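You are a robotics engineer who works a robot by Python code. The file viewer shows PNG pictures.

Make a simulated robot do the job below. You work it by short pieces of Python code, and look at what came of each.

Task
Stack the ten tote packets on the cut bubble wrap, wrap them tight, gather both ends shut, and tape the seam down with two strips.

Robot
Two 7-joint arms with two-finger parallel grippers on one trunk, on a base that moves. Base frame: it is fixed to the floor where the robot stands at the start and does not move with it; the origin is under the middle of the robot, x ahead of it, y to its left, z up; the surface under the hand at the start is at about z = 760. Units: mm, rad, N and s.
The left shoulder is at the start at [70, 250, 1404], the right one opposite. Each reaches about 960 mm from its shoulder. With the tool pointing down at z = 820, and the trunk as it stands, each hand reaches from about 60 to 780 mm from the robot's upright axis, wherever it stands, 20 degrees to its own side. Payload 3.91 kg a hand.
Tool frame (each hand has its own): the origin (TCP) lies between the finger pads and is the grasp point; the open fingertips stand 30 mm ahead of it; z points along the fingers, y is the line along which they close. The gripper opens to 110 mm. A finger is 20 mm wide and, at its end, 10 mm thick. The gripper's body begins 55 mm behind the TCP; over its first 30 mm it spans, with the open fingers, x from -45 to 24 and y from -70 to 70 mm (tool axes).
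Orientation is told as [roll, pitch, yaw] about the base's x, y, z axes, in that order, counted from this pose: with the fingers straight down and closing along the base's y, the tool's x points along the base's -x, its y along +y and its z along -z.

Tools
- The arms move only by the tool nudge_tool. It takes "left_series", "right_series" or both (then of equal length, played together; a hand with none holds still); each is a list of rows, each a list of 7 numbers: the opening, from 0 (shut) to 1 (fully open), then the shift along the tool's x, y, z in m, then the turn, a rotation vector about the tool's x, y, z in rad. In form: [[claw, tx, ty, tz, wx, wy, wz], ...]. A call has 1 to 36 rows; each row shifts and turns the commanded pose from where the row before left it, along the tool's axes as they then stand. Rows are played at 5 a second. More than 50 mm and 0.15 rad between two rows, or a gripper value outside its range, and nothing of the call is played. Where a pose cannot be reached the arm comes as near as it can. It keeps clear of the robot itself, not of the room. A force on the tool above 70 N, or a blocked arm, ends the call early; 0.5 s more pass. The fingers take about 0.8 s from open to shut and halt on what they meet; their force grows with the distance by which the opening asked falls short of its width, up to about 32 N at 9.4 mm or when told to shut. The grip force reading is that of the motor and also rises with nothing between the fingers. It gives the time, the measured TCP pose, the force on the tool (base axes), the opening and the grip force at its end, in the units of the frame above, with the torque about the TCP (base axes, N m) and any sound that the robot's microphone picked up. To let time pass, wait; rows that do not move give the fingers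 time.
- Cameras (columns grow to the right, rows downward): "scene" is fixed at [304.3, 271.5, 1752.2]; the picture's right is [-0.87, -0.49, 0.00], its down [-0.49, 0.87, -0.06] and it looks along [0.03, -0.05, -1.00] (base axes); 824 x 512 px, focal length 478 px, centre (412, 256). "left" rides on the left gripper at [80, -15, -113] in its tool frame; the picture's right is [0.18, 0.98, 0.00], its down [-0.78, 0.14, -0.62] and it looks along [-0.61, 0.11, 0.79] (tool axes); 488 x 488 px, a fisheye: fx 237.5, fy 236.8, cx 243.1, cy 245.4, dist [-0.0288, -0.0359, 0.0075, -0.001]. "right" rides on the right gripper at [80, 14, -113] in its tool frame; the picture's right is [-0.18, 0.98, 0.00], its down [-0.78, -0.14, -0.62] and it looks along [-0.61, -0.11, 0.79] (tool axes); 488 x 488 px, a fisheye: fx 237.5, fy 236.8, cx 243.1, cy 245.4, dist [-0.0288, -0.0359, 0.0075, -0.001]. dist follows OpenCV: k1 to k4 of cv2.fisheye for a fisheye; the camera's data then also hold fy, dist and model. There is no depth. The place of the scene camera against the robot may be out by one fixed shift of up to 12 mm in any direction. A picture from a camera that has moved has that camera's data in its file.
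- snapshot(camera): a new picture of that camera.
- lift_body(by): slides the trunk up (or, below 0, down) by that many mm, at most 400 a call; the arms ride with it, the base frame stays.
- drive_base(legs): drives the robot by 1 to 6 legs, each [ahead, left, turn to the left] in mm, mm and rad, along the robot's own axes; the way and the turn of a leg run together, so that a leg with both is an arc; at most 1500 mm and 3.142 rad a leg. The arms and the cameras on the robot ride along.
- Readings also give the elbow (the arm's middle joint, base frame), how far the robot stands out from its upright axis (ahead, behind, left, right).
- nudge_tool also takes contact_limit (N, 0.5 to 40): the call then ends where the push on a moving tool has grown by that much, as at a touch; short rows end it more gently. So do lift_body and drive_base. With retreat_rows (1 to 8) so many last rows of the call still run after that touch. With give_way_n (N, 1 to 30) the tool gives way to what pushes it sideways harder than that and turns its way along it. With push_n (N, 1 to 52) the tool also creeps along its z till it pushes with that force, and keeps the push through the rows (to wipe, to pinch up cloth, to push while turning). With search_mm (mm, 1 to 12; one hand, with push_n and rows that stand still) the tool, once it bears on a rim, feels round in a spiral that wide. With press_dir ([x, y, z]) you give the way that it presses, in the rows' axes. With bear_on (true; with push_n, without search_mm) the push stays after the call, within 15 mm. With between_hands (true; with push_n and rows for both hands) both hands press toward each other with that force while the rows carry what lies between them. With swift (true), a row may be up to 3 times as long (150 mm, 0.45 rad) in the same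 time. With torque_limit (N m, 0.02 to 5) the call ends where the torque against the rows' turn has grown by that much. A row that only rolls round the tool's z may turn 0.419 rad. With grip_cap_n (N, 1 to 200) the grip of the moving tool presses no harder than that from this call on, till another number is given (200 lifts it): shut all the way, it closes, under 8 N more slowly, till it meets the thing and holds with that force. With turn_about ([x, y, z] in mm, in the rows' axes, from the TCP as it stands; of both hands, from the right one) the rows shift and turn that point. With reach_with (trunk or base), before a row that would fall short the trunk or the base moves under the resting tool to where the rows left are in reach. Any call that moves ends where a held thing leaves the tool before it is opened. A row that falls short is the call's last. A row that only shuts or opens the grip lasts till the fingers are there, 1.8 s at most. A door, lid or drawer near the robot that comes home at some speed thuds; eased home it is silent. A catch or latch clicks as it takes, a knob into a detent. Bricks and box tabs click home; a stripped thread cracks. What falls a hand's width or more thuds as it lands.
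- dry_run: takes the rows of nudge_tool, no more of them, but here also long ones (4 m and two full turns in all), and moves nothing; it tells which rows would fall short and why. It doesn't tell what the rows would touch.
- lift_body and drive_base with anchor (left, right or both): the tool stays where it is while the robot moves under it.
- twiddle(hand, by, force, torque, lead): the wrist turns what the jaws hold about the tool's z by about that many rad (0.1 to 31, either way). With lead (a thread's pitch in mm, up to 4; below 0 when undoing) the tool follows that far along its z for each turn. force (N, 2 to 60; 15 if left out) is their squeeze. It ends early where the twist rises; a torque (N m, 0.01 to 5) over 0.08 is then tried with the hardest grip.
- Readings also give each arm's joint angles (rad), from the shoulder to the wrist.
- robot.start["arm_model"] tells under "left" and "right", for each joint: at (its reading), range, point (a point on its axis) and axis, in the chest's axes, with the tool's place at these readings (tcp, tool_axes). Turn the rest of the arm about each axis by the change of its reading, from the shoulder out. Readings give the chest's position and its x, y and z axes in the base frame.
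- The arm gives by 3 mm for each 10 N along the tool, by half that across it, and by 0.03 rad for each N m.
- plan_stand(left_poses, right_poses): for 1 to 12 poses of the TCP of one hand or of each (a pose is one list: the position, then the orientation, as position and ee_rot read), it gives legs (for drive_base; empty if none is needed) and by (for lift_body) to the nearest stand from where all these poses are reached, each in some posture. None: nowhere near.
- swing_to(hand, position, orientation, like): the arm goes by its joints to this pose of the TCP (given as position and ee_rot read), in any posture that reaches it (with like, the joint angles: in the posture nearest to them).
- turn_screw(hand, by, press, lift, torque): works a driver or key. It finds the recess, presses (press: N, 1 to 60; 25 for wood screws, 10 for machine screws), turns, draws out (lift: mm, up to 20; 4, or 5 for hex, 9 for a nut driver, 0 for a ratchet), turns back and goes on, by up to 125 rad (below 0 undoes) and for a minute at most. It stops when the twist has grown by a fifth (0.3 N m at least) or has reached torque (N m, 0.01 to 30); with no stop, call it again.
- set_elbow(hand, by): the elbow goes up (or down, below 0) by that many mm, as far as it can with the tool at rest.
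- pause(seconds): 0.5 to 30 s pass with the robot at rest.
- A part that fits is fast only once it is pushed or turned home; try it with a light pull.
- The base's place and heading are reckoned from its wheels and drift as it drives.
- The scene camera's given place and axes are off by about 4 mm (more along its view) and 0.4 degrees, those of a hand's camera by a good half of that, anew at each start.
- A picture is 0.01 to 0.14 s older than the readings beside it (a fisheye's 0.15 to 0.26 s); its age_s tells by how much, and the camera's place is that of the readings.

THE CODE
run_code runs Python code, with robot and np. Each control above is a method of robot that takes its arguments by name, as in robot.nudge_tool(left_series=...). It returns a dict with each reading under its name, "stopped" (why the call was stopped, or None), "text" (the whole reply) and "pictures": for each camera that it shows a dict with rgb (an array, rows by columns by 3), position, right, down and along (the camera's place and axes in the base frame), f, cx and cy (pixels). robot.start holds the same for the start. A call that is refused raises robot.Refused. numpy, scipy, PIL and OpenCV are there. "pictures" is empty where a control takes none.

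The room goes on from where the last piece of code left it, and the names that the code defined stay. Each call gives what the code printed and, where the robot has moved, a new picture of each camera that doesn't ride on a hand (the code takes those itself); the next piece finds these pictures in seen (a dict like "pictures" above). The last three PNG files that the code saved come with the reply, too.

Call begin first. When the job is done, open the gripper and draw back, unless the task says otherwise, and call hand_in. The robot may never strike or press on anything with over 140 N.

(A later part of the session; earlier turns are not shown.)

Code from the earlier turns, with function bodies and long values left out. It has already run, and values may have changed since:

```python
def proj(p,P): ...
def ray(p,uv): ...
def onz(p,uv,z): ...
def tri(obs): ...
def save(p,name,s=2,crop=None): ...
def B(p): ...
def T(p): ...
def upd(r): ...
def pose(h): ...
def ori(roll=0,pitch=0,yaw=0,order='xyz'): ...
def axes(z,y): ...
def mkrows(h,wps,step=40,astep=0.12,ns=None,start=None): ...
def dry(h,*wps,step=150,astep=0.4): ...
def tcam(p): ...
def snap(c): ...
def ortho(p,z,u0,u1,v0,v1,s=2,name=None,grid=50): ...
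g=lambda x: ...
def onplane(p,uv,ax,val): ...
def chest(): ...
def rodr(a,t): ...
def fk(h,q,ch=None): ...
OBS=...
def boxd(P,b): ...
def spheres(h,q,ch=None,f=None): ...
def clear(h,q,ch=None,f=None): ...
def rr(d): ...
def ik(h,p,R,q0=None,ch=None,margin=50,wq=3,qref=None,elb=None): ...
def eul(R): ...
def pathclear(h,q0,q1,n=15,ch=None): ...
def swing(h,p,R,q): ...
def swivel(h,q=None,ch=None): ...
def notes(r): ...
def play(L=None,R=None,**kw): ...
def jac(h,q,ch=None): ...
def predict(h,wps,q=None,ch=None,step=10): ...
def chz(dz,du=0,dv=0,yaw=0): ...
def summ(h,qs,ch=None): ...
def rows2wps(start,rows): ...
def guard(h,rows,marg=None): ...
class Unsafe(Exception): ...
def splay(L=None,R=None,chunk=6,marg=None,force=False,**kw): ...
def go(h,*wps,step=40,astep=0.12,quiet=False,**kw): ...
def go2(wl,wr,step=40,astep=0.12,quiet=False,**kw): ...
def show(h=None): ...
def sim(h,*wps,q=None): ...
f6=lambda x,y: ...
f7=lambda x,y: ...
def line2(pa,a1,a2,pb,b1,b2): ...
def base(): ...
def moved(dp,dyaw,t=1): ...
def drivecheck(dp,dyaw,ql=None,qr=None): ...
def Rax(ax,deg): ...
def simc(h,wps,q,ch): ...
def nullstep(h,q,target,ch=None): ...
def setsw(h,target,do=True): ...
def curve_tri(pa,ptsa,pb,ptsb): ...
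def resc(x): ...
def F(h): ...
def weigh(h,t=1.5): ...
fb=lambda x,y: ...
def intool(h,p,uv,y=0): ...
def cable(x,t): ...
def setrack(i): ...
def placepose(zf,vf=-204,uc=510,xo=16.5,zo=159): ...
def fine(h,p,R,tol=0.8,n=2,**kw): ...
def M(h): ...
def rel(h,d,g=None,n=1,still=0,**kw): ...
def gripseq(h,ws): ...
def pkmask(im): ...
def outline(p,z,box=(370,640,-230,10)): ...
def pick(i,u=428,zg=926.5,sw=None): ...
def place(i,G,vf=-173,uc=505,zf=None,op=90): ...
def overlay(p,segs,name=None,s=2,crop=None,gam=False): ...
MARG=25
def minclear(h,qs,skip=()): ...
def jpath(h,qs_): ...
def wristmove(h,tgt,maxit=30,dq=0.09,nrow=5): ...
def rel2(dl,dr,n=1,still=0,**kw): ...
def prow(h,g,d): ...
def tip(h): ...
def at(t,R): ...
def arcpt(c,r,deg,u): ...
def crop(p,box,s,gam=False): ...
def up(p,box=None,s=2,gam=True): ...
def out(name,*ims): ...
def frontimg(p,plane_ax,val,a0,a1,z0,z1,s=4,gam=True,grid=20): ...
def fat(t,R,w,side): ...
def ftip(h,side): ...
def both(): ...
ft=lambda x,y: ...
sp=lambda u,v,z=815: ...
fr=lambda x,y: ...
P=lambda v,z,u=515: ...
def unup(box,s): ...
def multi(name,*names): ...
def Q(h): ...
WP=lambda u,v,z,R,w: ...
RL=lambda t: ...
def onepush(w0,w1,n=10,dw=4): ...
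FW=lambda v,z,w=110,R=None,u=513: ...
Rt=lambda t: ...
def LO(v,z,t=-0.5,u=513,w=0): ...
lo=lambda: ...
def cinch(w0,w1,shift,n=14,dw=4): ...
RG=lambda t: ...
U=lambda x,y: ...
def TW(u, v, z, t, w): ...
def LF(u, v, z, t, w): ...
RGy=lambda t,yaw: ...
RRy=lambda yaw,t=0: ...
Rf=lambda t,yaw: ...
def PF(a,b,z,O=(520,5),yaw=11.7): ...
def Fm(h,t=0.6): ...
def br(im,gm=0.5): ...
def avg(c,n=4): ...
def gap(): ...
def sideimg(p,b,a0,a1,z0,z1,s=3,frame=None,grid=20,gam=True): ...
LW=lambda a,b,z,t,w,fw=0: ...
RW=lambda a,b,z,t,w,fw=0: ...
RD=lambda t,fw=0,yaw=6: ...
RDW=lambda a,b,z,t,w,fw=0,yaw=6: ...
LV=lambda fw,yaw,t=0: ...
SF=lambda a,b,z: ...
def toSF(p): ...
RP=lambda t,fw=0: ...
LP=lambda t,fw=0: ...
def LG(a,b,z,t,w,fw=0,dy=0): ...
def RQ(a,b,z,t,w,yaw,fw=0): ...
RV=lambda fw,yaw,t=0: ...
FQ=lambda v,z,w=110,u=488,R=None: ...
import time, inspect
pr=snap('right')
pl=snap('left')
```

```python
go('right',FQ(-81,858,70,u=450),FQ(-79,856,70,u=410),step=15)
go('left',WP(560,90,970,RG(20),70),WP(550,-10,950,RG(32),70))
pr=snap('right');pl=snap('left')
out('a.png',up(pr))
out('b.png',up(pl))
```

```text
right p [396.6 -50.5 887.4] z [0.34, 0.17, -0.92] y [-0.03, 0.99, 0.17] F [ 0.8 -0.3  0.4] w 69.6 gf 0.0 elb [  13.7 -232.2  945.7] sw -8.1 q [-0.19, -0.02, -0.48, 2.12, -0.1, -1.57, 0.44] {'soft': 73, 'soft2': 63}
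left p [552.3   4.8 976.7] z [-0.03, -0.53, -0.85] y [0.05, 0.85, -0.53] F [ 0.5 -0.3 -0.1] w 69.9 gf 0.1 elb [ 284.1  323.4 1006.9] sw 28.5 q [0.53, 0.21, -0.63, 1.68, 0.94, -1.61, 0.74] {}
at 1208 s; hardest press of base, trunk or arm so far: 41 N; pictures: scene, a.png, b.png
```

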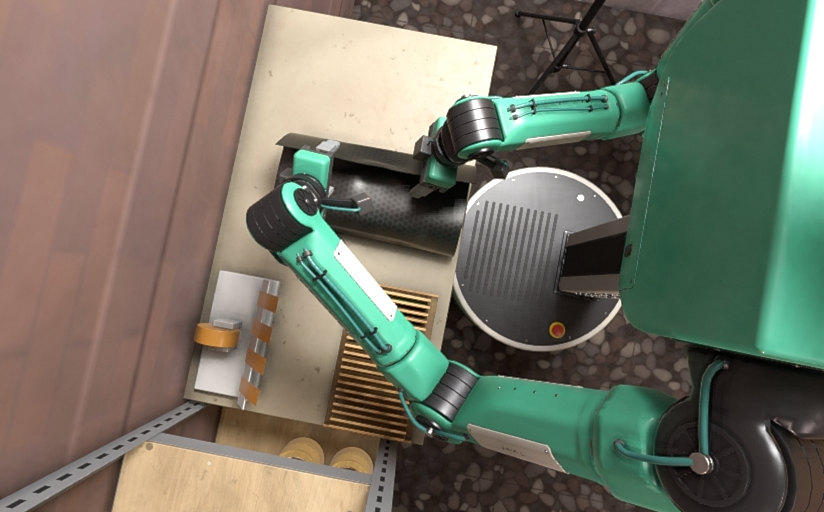

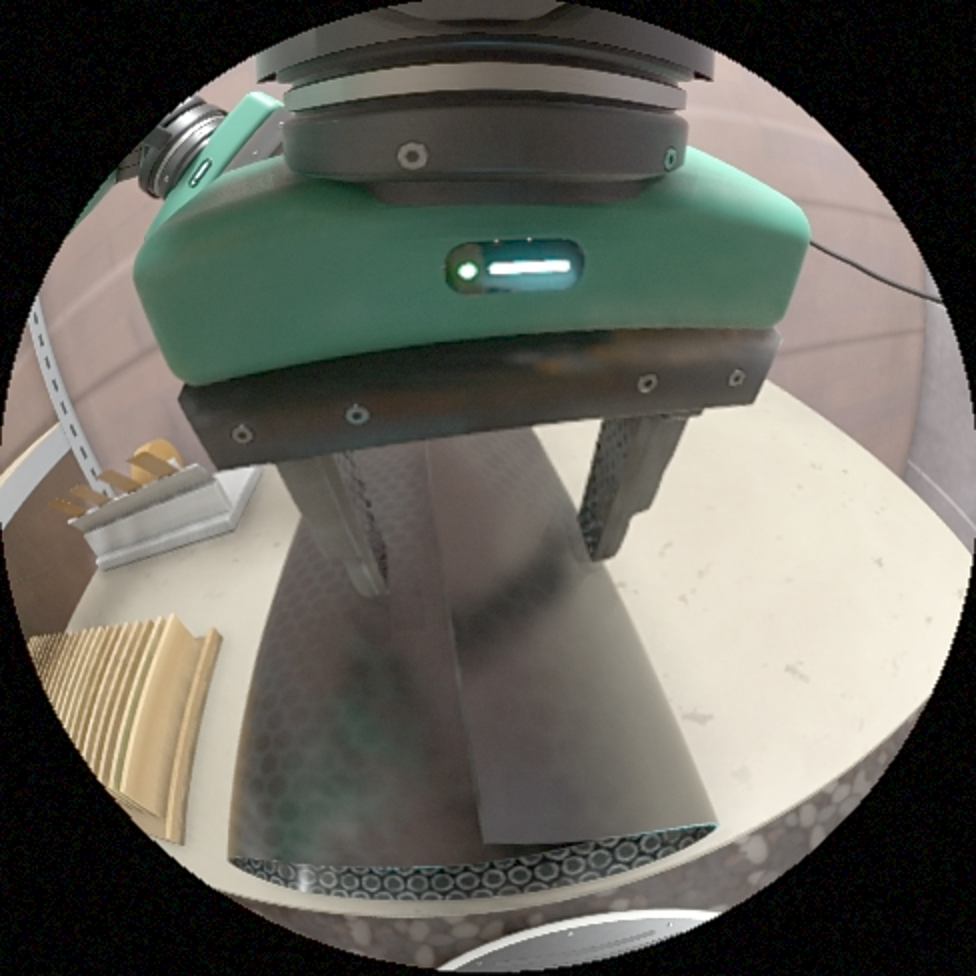

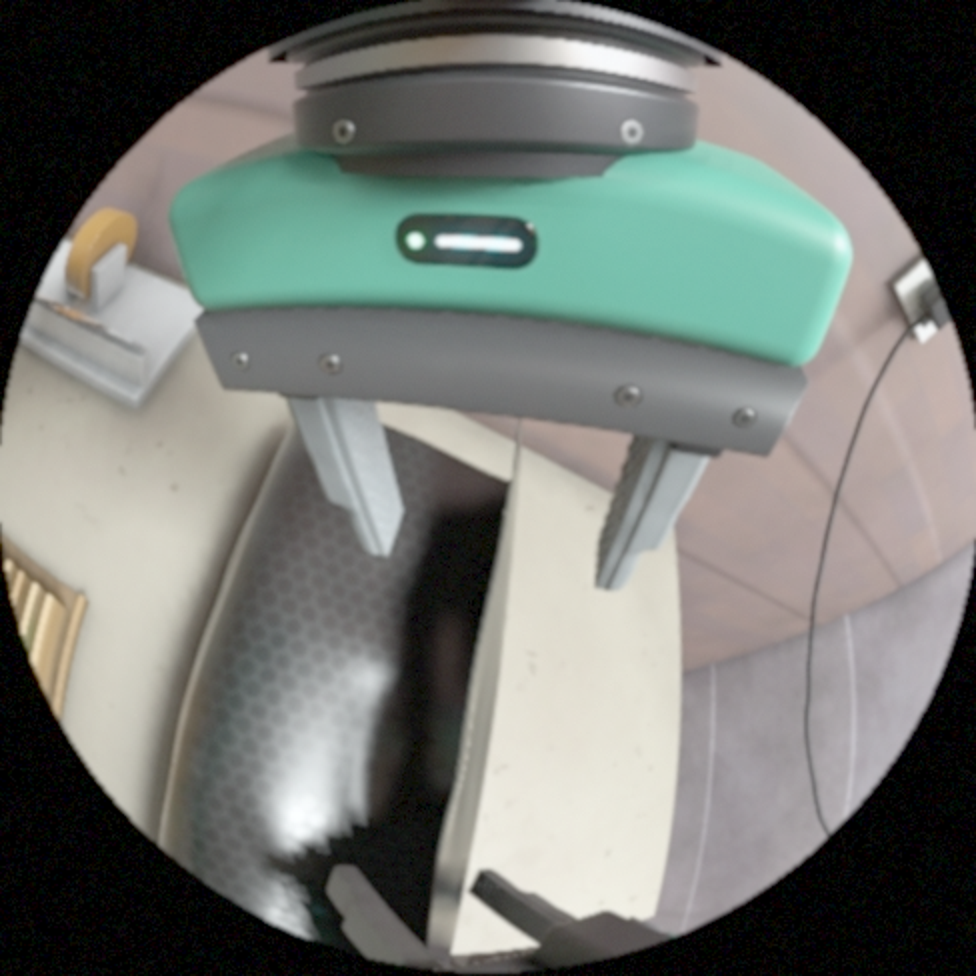

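```python
def ray(p,uv):
    a=onz(p,uv,700.)-np.array(p['position']); return a/np.linalg.norm(a)
def planeof(p,a,b):
    n=np.cross(ray(p,U(*a)),ray(p,U(*b)));return np.array(p['position']),n/np.linalg.norm(n)
o1,n1=planeof(pr,(430,450),(483,840))
for xy in[(505,540),(490,600),(470,700),(450,800)]:
    d=ray(pl,U(*xy));o=np.array(pl['position']);t=((o1-o)@n1)/(d@n1);print(xy,(o+t*d).round(1))
```

```text
Traceback (most recent call last):
  File "code275", line 2, in ray
    a=onz(p,uv,700.)-np.array(p['position']); return a/np.linalg.norm(a)
      ~~~^^^^^^^^^^^
  File "code2", line 27, in onz
    d=ray(p,uv); t=(z-p['position'][2])/d[2]; return p['position']+t*d
  File "code275", line 2, in ray
    a=onz(p,uv,700.)-np.array(p['position']); return a/np.linalg.norm(a)
      ~~~^^^^^^^^^^^
  File "code2", line 27, in onz
    d=ray(p,uv); t=(z-p['position'][2])/d[2]; return p['position']+t*d
RecursionError: maximum recursion depth exceeded
at 1208 s; hardest press of base, trunk or arm so far: 41 N; pictures: none, as the robot has not moved
```

```python
import linecache
L_=linecache.getlines('code2'); i0=[i for i,l in enumerate(L_) if l.startswith('def ray')][0]; i1=[i for i,l in enumerate(L_) if l.startswith('def onz')][0]
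exec(''.join(L_[i0:i1]))
o1,n1=planeof(pr,(430,450),(483,840))
for xy in[(505,540),(490,600),(470,700),(450,800)]:
    d=ray(pl,U(*xy));o=np.array(pl['position']);t=((o1-o)@n1)/(d@n1);print(xy,(o+t*d).round(1))
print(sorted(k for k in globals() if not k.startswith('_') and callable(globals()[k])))
```

```text
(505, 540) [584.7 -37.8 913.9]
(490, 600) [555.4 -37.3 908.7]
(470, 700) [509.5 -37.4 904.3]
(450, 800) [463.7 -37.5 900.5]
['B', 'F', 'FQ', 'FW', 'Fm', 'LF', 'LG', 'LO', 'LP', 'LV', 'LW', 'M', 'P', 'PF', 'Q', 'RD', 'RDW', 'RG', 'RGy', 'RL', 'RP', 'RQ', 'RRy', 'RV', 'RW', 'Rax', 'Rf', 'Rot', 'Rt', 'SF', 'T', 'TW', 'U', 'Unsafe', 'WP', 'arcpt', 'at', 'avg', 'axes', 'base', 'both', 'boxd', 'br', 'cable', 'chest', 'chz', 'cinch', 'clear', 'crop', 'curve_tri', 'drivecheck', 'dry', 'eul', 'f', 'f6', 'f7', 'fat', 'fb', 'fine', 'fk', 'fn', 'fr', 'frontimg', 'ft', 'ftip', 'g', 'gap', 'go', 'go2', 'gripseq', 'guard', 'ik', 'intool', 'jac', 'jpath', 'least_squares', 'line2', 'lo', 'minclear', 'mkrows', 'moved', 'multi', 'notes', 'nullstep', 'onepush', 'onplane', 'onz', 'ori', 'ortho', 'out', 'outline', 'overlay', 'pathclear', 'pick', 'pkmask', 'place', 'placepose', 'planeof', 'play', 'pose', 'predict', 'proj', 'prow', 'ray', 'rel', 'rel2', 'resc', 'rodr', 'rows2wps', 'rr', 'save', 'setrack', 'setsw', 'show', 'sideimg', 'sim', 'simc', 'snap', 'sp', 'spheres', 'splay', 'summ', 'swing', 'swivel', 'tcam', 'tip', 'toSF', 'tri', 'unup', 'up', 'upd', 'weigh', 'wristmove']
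at 1208 s; hardest press of base, trunk or arm so far: 41 N; pictures: none, as the robot has not moved
```

```python
Rg=RGy(35,-1.7)
go('left',WP(520,-20,930,Rg,60),WP(515,-51,886,Rg,60),step=20)
gripseq('left',[30,12,0,0]);show('left')
pr=snap('right');pl=snap('left')
out('a.png',up(pr))
out('b.png',up(pl))
```

```text
left p [513.  -33.8 912. ] z [-0.02, -0.57, -0.82] y [0.02, 0.82, -0.57] F [ 0.8 -0.7  0.2] w 60.2 gf 0.1 elb [239.  307.7 982.4] sw 25.3 q [0.4, 0.17, -0.68, 1.66, 0.86, -1.46, 0.74] {}
left p [513.3 -32.3 913.1] z [-0.01, -0.57, -0.82] y [0.02, 0.82, -0.57] F [-0.3 -0.3 -0.6] w 3.3 gf 32.1 elb [239.6 308.5 981.1] sw 25.4 q [0.4, 0.18, -0.68, 1.66, 0.85, -1.46, 0.74] {}
at 1211 s; hardest press of base, trunk or arm so far: 41 N; pictures: scene, a.png, b.png
```

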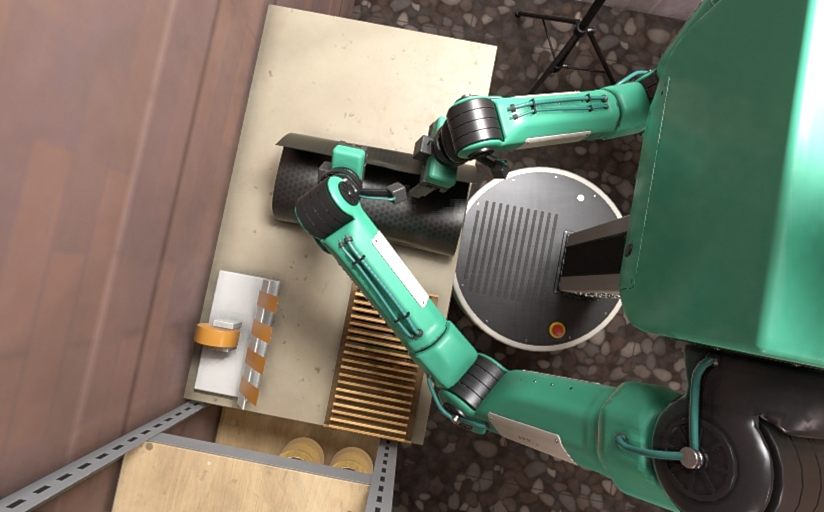

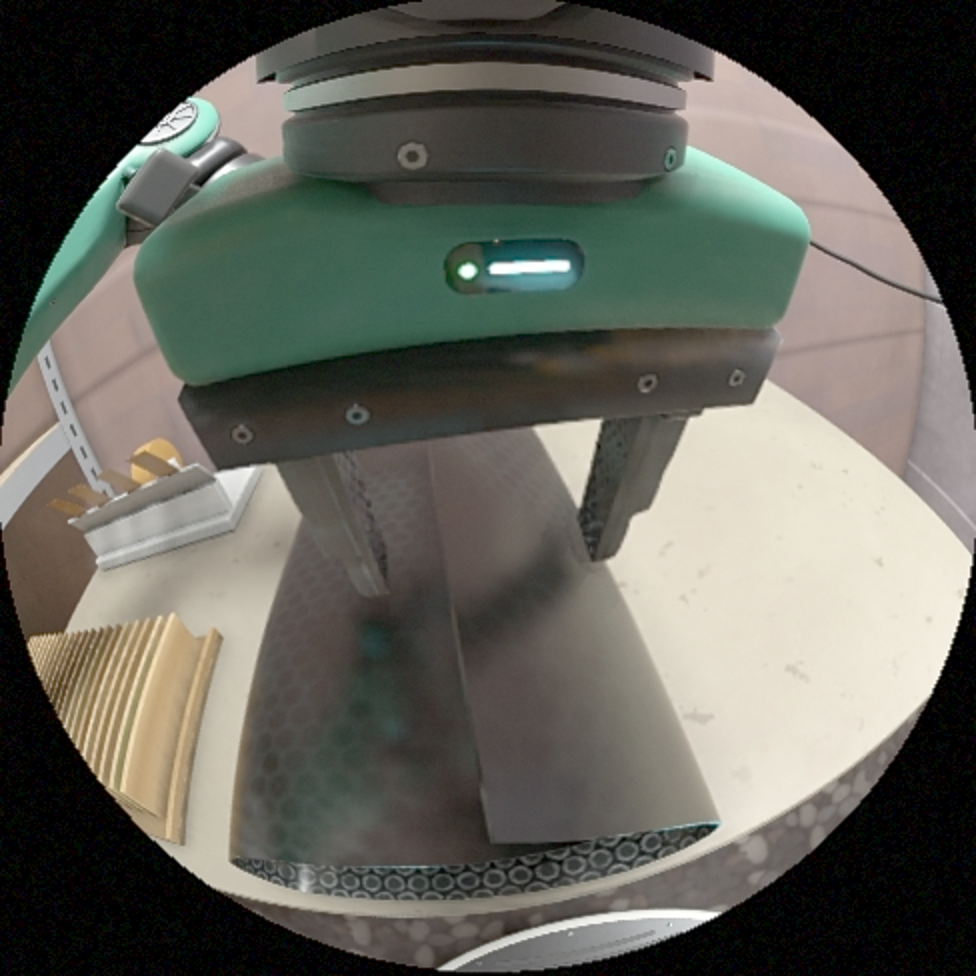

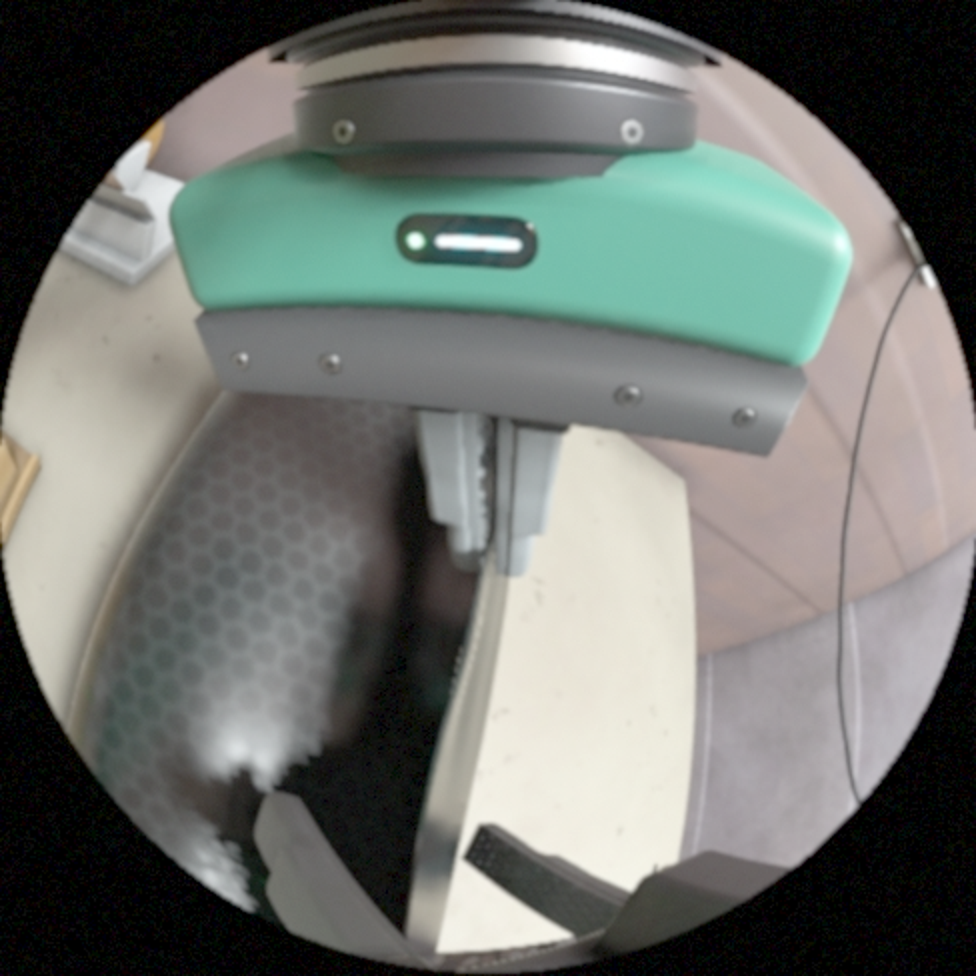

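```python
Rq2=RV(20,-1.6,10)
w=[WP(398,-46,890,Rq2,70),WP(392,-55,925,Rq2,70),WP(410,-120,930,RV(18,-1.6,10),50),WP(440,-170,900,RV(15,0,15),20)]
sim('right',*w)
go('right',*w,step=25)
pr=snap('right');pl=snap('left')
out('a.png',up(pr))
out('b.png',up(pl))
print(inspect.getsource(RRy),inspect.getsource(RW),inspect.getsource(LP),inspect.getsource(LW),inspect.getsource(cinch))
```

```text
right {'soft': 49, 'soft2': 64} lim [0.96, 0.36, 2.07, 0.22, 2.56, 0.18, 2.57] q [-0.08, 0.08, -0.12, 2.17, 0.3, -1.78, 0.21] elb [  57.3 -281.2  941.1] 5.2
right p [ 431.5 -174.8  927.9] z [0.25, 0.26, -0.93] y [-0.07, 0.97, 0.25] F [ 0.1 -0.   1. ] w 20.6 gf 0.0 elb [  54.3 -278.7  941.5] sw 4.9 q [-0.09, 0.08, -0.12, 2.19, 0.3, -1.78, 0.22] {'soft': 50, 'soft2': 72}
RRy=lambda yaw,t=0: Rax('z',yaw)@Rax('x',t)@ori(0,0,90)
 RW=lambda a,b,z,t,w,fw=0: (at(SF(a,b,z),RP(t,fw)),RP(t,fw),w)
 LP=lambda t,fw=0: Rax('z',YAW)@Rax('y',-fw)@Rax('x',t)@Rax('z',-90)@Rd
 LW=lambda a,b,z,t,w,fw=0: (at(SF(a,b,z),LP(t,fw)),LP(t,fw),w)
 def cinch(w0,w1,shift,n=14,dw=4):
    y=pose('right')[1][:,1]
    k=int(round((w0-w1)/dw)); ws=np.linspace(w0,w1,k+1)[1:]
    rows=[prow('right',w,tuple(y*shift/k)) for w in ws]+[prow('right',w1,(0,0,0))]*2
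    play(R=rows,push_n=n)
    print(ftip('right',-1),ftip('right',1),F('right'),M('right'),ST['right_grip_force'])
at 1214 s; hardest press of base, trunk or arm so far: 41 N; pictures: scene, a.png, b.png
```

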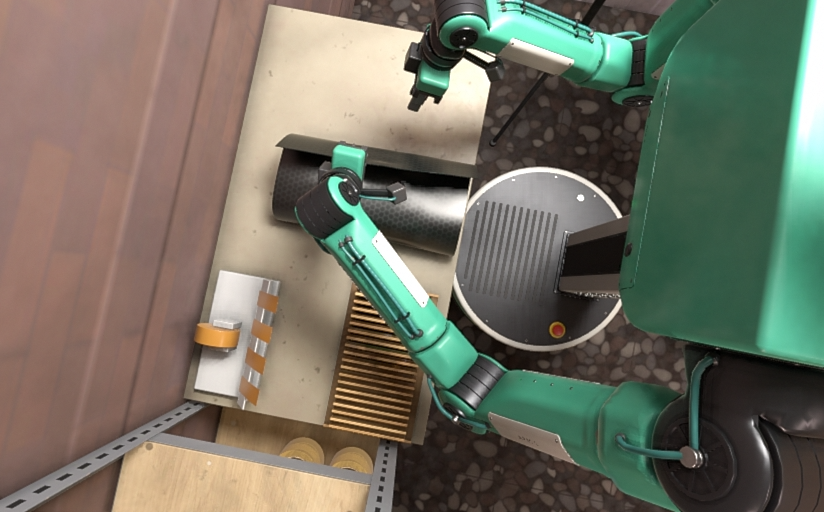

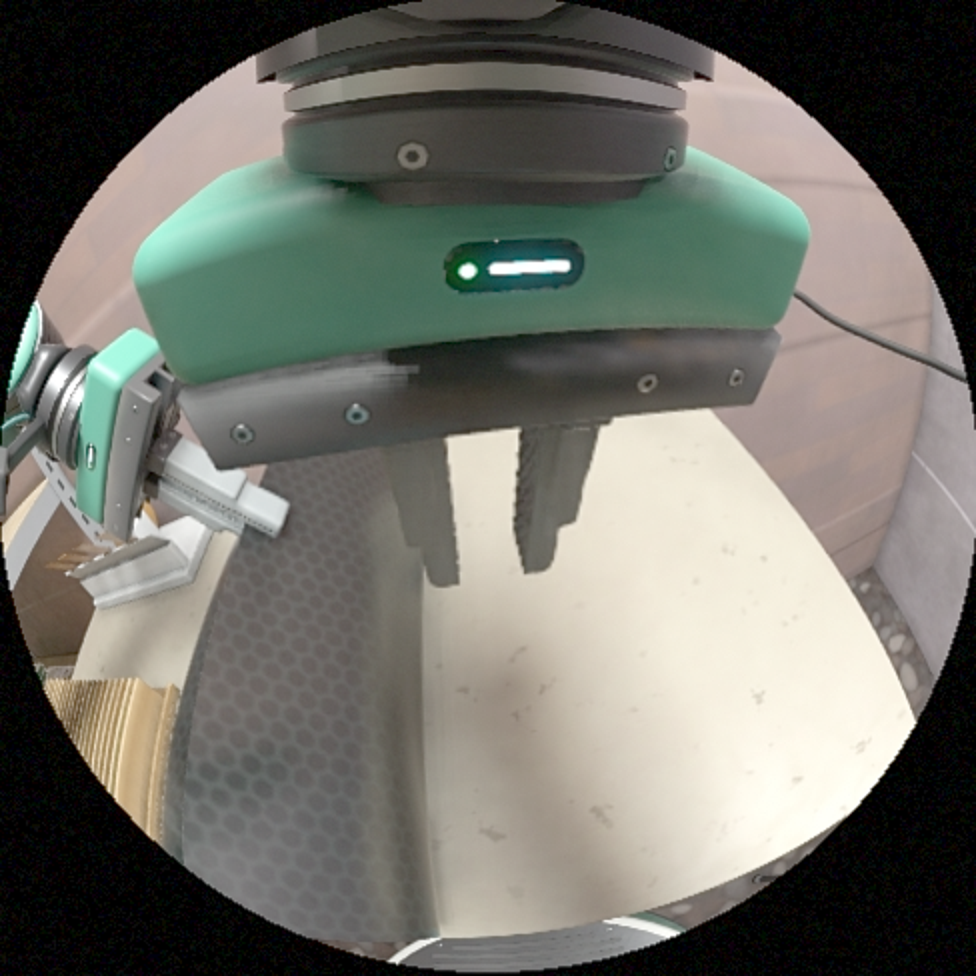

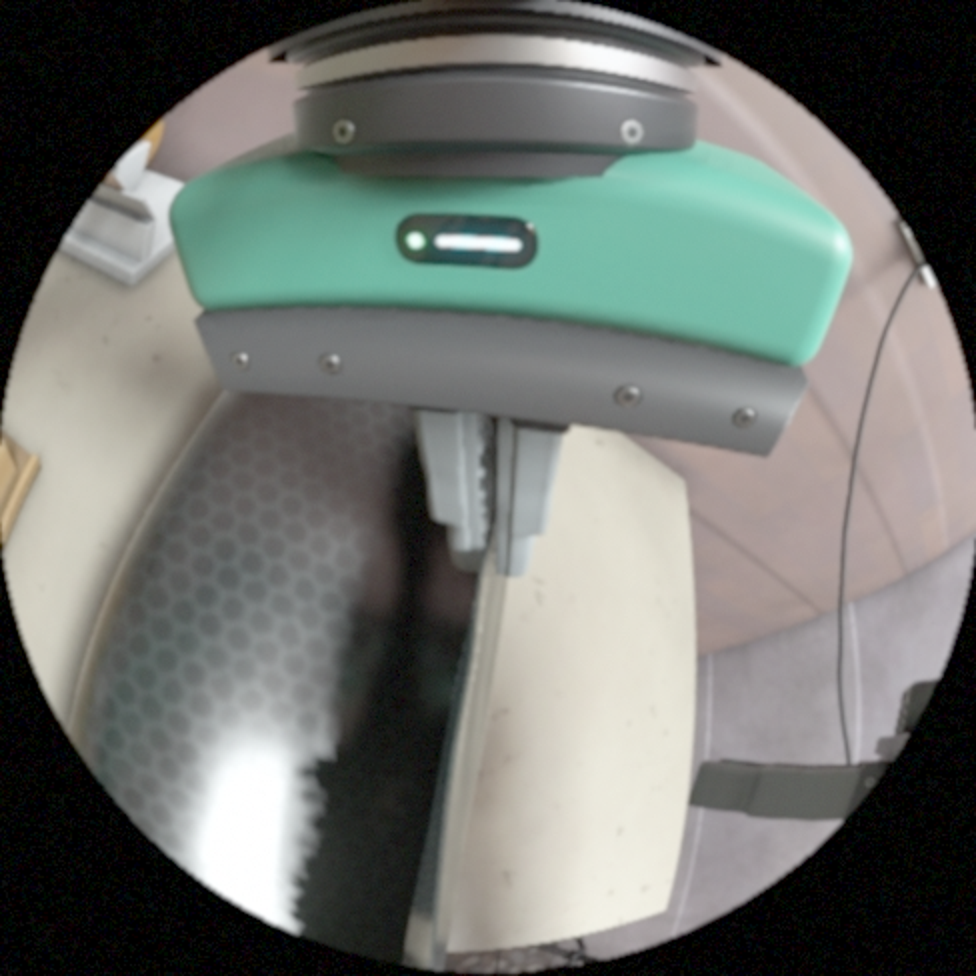

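```python
Y=-1.7
go('left',WP(515,-55,902,RGy(28,Y),0),WP(515.5,-40,900,RGy(36,Y),0),WP(516,-22,885,RGy(48,Y),0),step=8,astep=0.06)
pr=snap('right');pl=snap('left');ps=snap('scene')
out('a.png',up(pr))
out('b.png',up(pl))
out('c.png',ortho(ps,800,280,700,-160,140,2))
```

```text
left p [517.9   0.2 903.5] z [-0.02, -0.74, -0.67] y [0.02, 0.67, -0.75] F [ 0.3 -0.3 -0.6] w 3.3 gf 32.0 elb [208.3 327.7 969.8] sw 24.6 q [0.31, 0.23, -0.55, 1.64, 1.08, -1.34, 0.52] {}
at 1217 s; hardest press of base, trunk or arm so far: 41 N; pictures: scene, a.png, b.png, c.png
```

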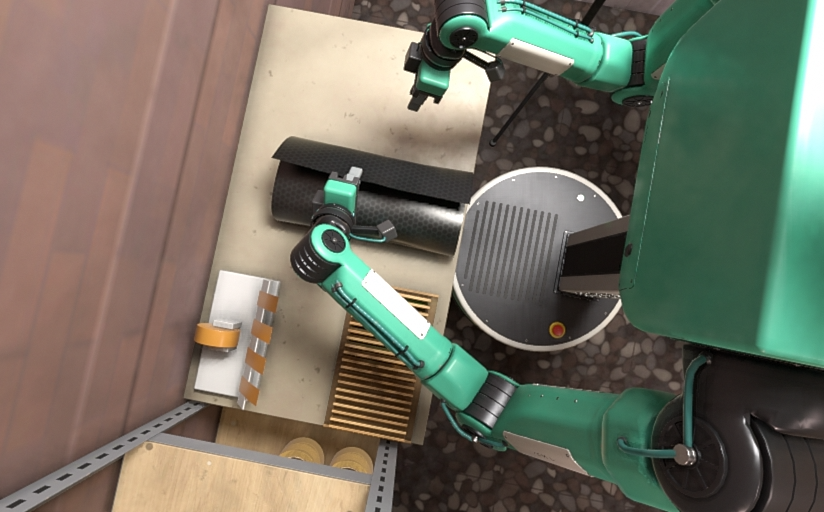

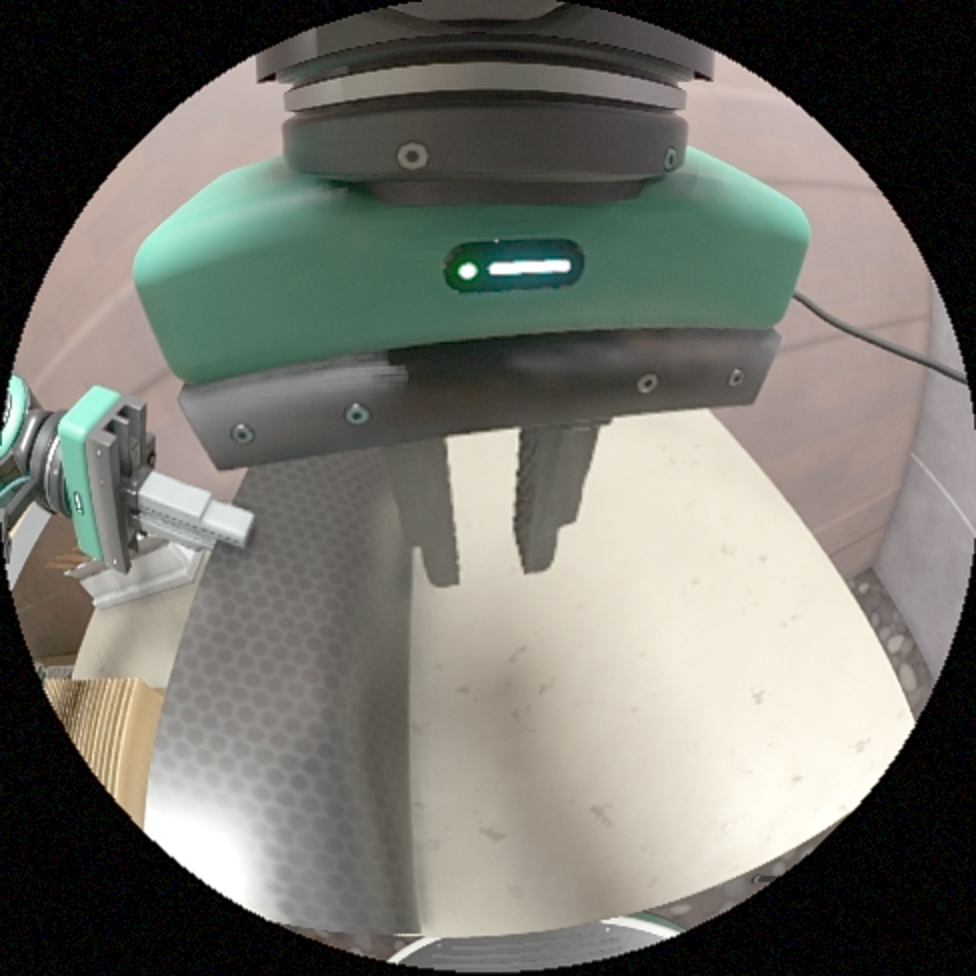

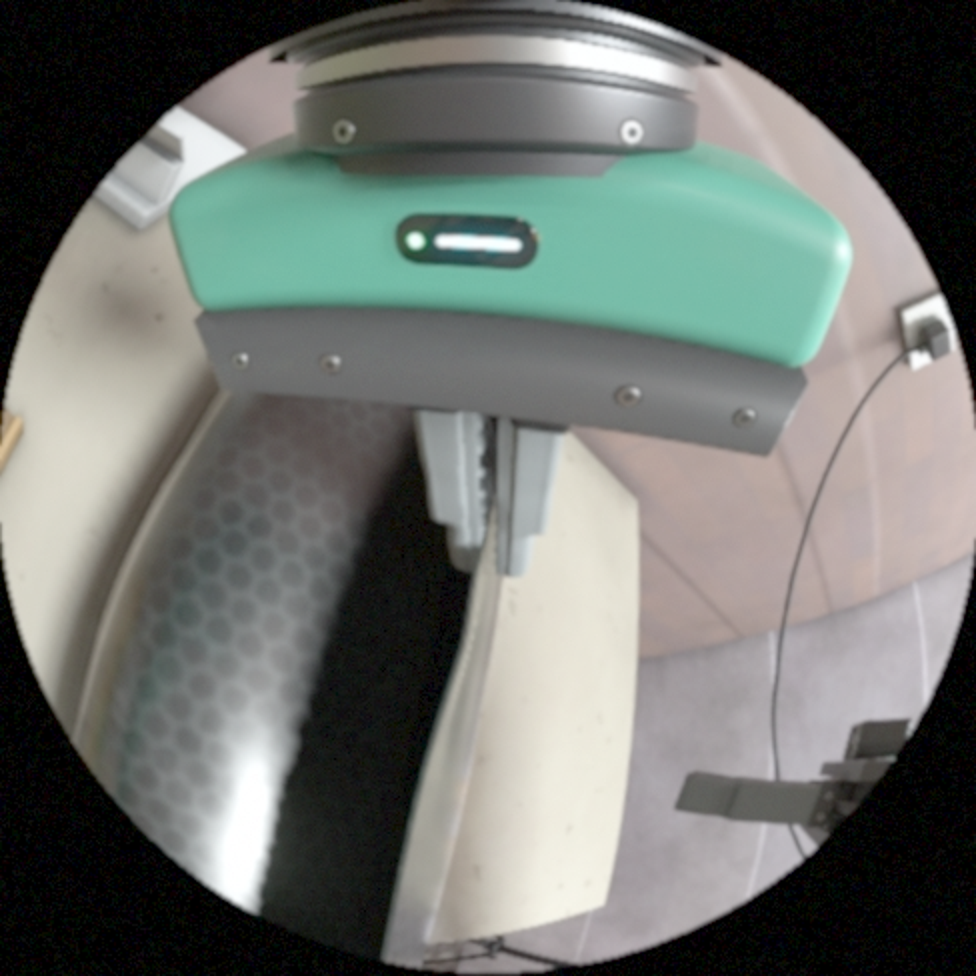

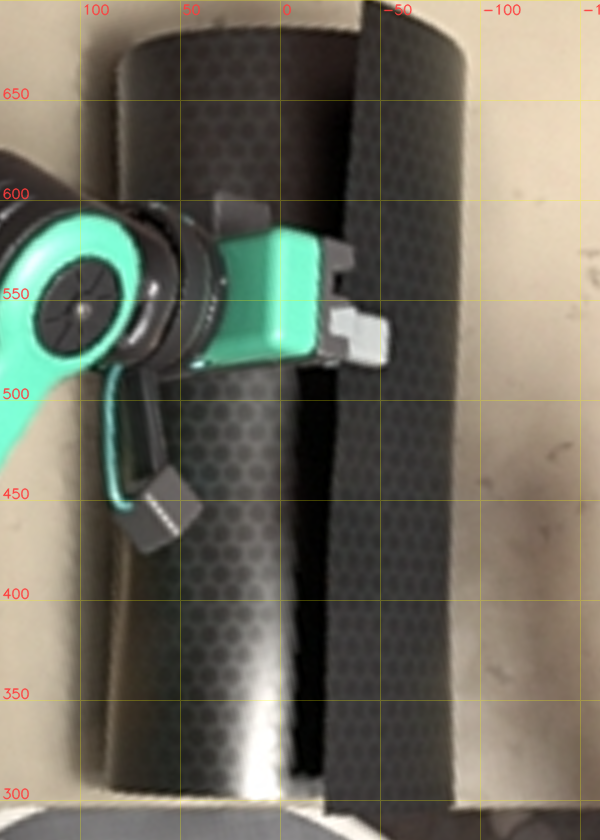

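```python
go('left',WP(516.3,-14,879,RGy(54,Y),0),WP(516.5,-6,868,RGy(60,Y),0),WP(516.7,-1,857,RGy(65,Y),0),step=6,astep=0.06)
print(Fm('left'))
pr=snap('right');pl=snap('left');ps=snap('scene')
out('a.png',up(pr))
out('b.png',up(pl))
out('c.png',ortho(ps,800,280,700,-160,140,2))
```

```text
left p [516.9  26.3 868.6] z [-0.03, -0.9, -0.42] y [0.01, 0.42, -0.91] F [-0.4  0.3 -0.4] w 3.3 gf 32.5 elb [174.  328.3 960.1] sw 22.0 q [0.22, 0.22, -0.41, 1.48, 1.39, -1.27, 0.18] {'rack': 62, 'divid': 62, 'tape': 52}
(array([-0.5,  0.5,  0.6]), array([ 47., -16., -10.]))
at 1220 s; hardest press of base, trunk or arm so far: 41 N; pictures: scene, a.png, b.png, c.png
```

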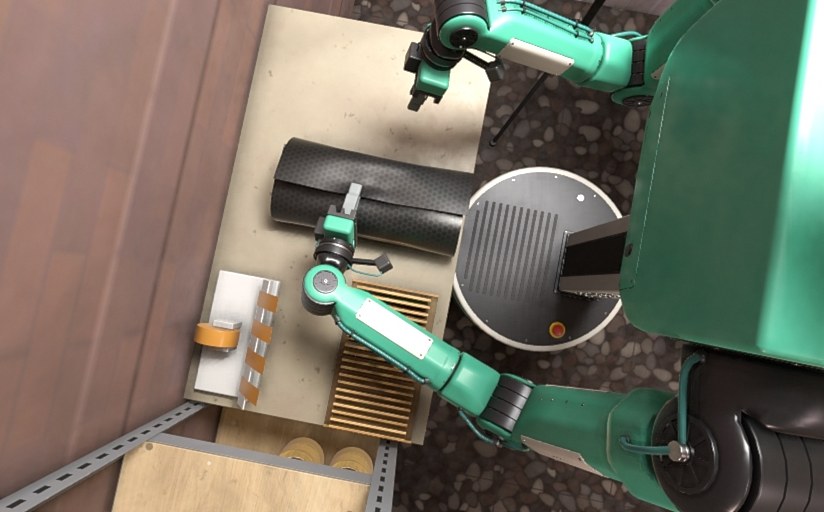

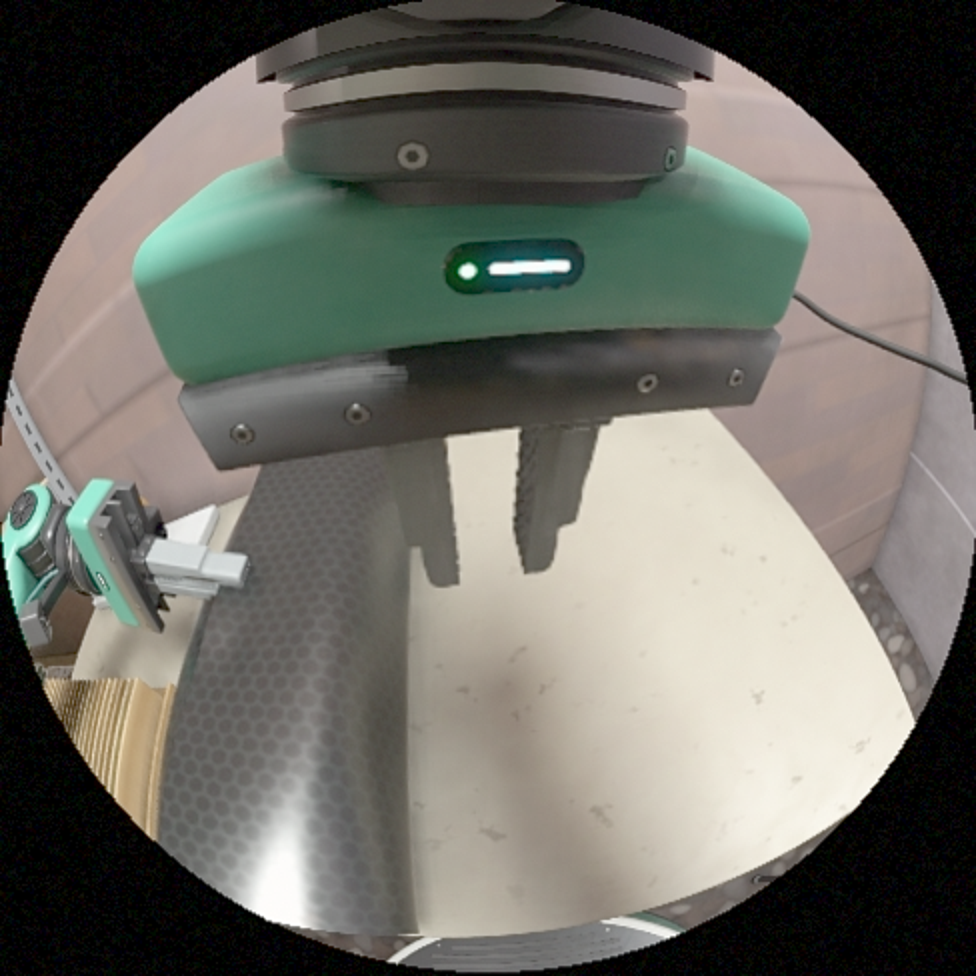

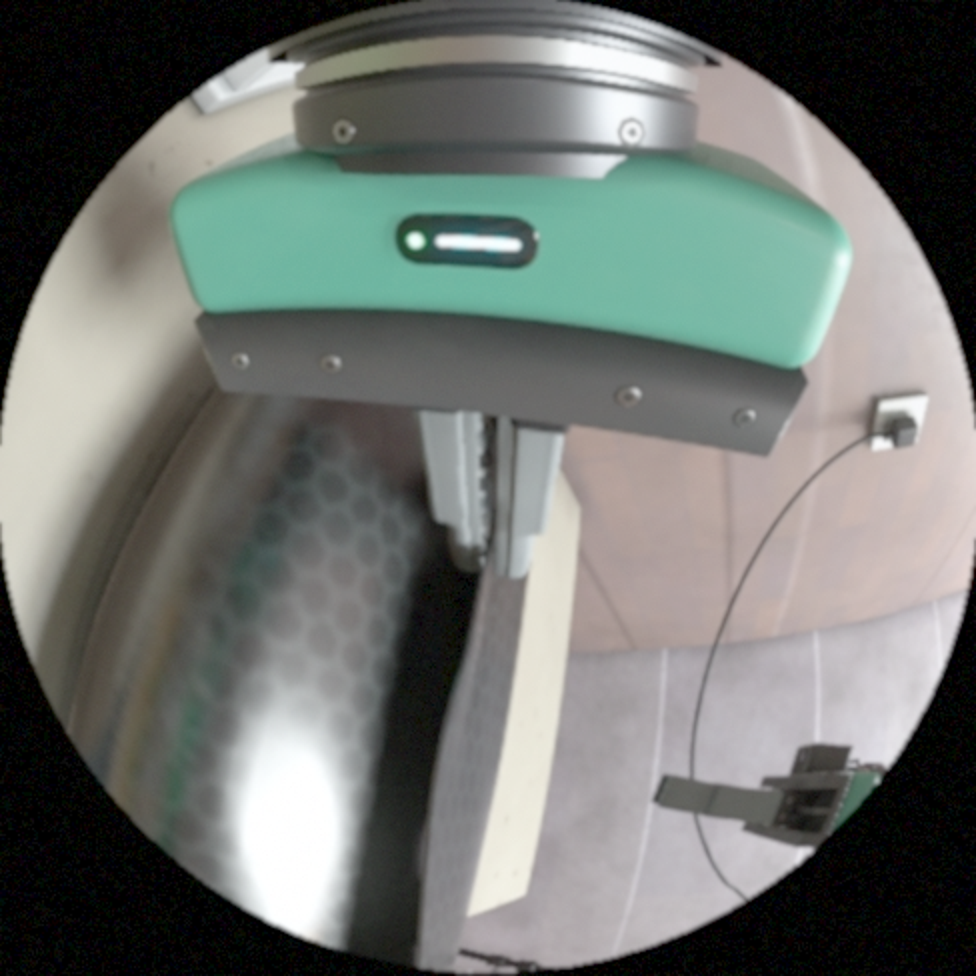

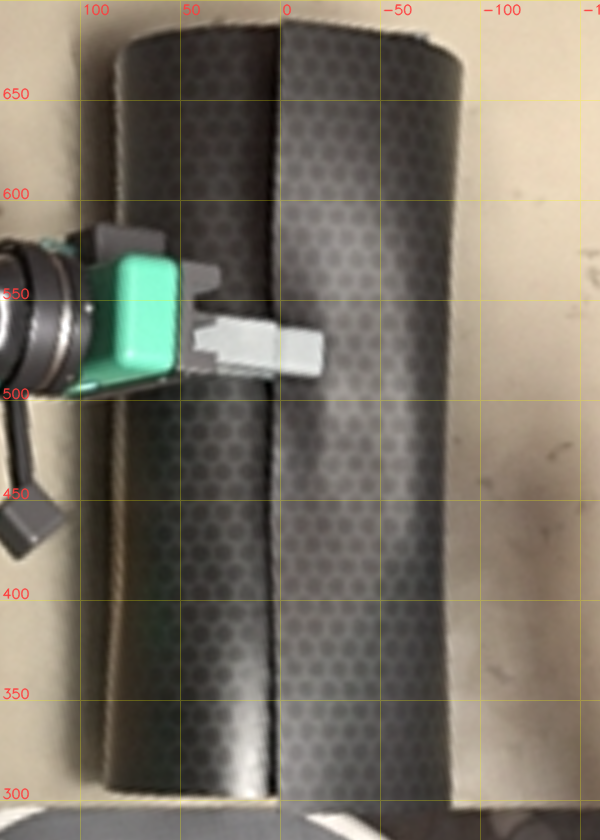

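```python
go('left',WP(517,5,852,RGy(65,Y),0),step=2)
print(Fm('left'))
Rh=RV(8,-1.7,20)
w=[WP(480,-120,905,RV(12,-1.7,20),0),WP(488,-30,880,Rh,0)]
sim('right',*w);go('right',*w,step=30)
pr=snap('right');pl=snap('left');ps=snap('scene')
out('a.png',up(pr))
out('b.png',up(pl))
out('c.png',ortho(ps,800,280,700,-160,140,2))
```

```text
left p [518.5  32.  866.1] z [-0.02, -0.91, -0.42] y [0.02, 0.42, -0.91] F [-0.3 -0.8 -0.2] w 3.3 gf 31.8 elb [171.1 332.4 963.7] sw 22.2 q [0.22, 0.22, -0.4, 1.46, 1.4, -1.27, 0.15] {'rack': 57, 'divid': 57, 'tape': 48}
(array([-0.1, -0.7,  0.3]), array([ 19.,  25., -10.]))
right {'soft': 50, 'soft2': 72} lim [1.06, 0.28, 2.28, 0.33, 2.55, 0.2, 2.65] q [0.09, -0.13, -0.29, 1.88, 0.2, -1.76, 0.36] elb [ 124.6 -194.1  947.8] -6.3
right p [483.5 -40.1 909.3] z [0.14, 0.34, -0.93] y [-0.02, 0.94, 0.34] F [ 0.2 -1.6 -0.3] w 0.2 gf 24.9 elb [ 124.4 -198.8  946.4] sw -6.1 q [0.09, -0.12, -0.3, 1.9, 0.2, -1.76, 0.36] {'soft': 70}
at 1224 s; hardest press of base, trunk or arm so far: 41 N; pictures: scene, a.png, b.png, c.png
```

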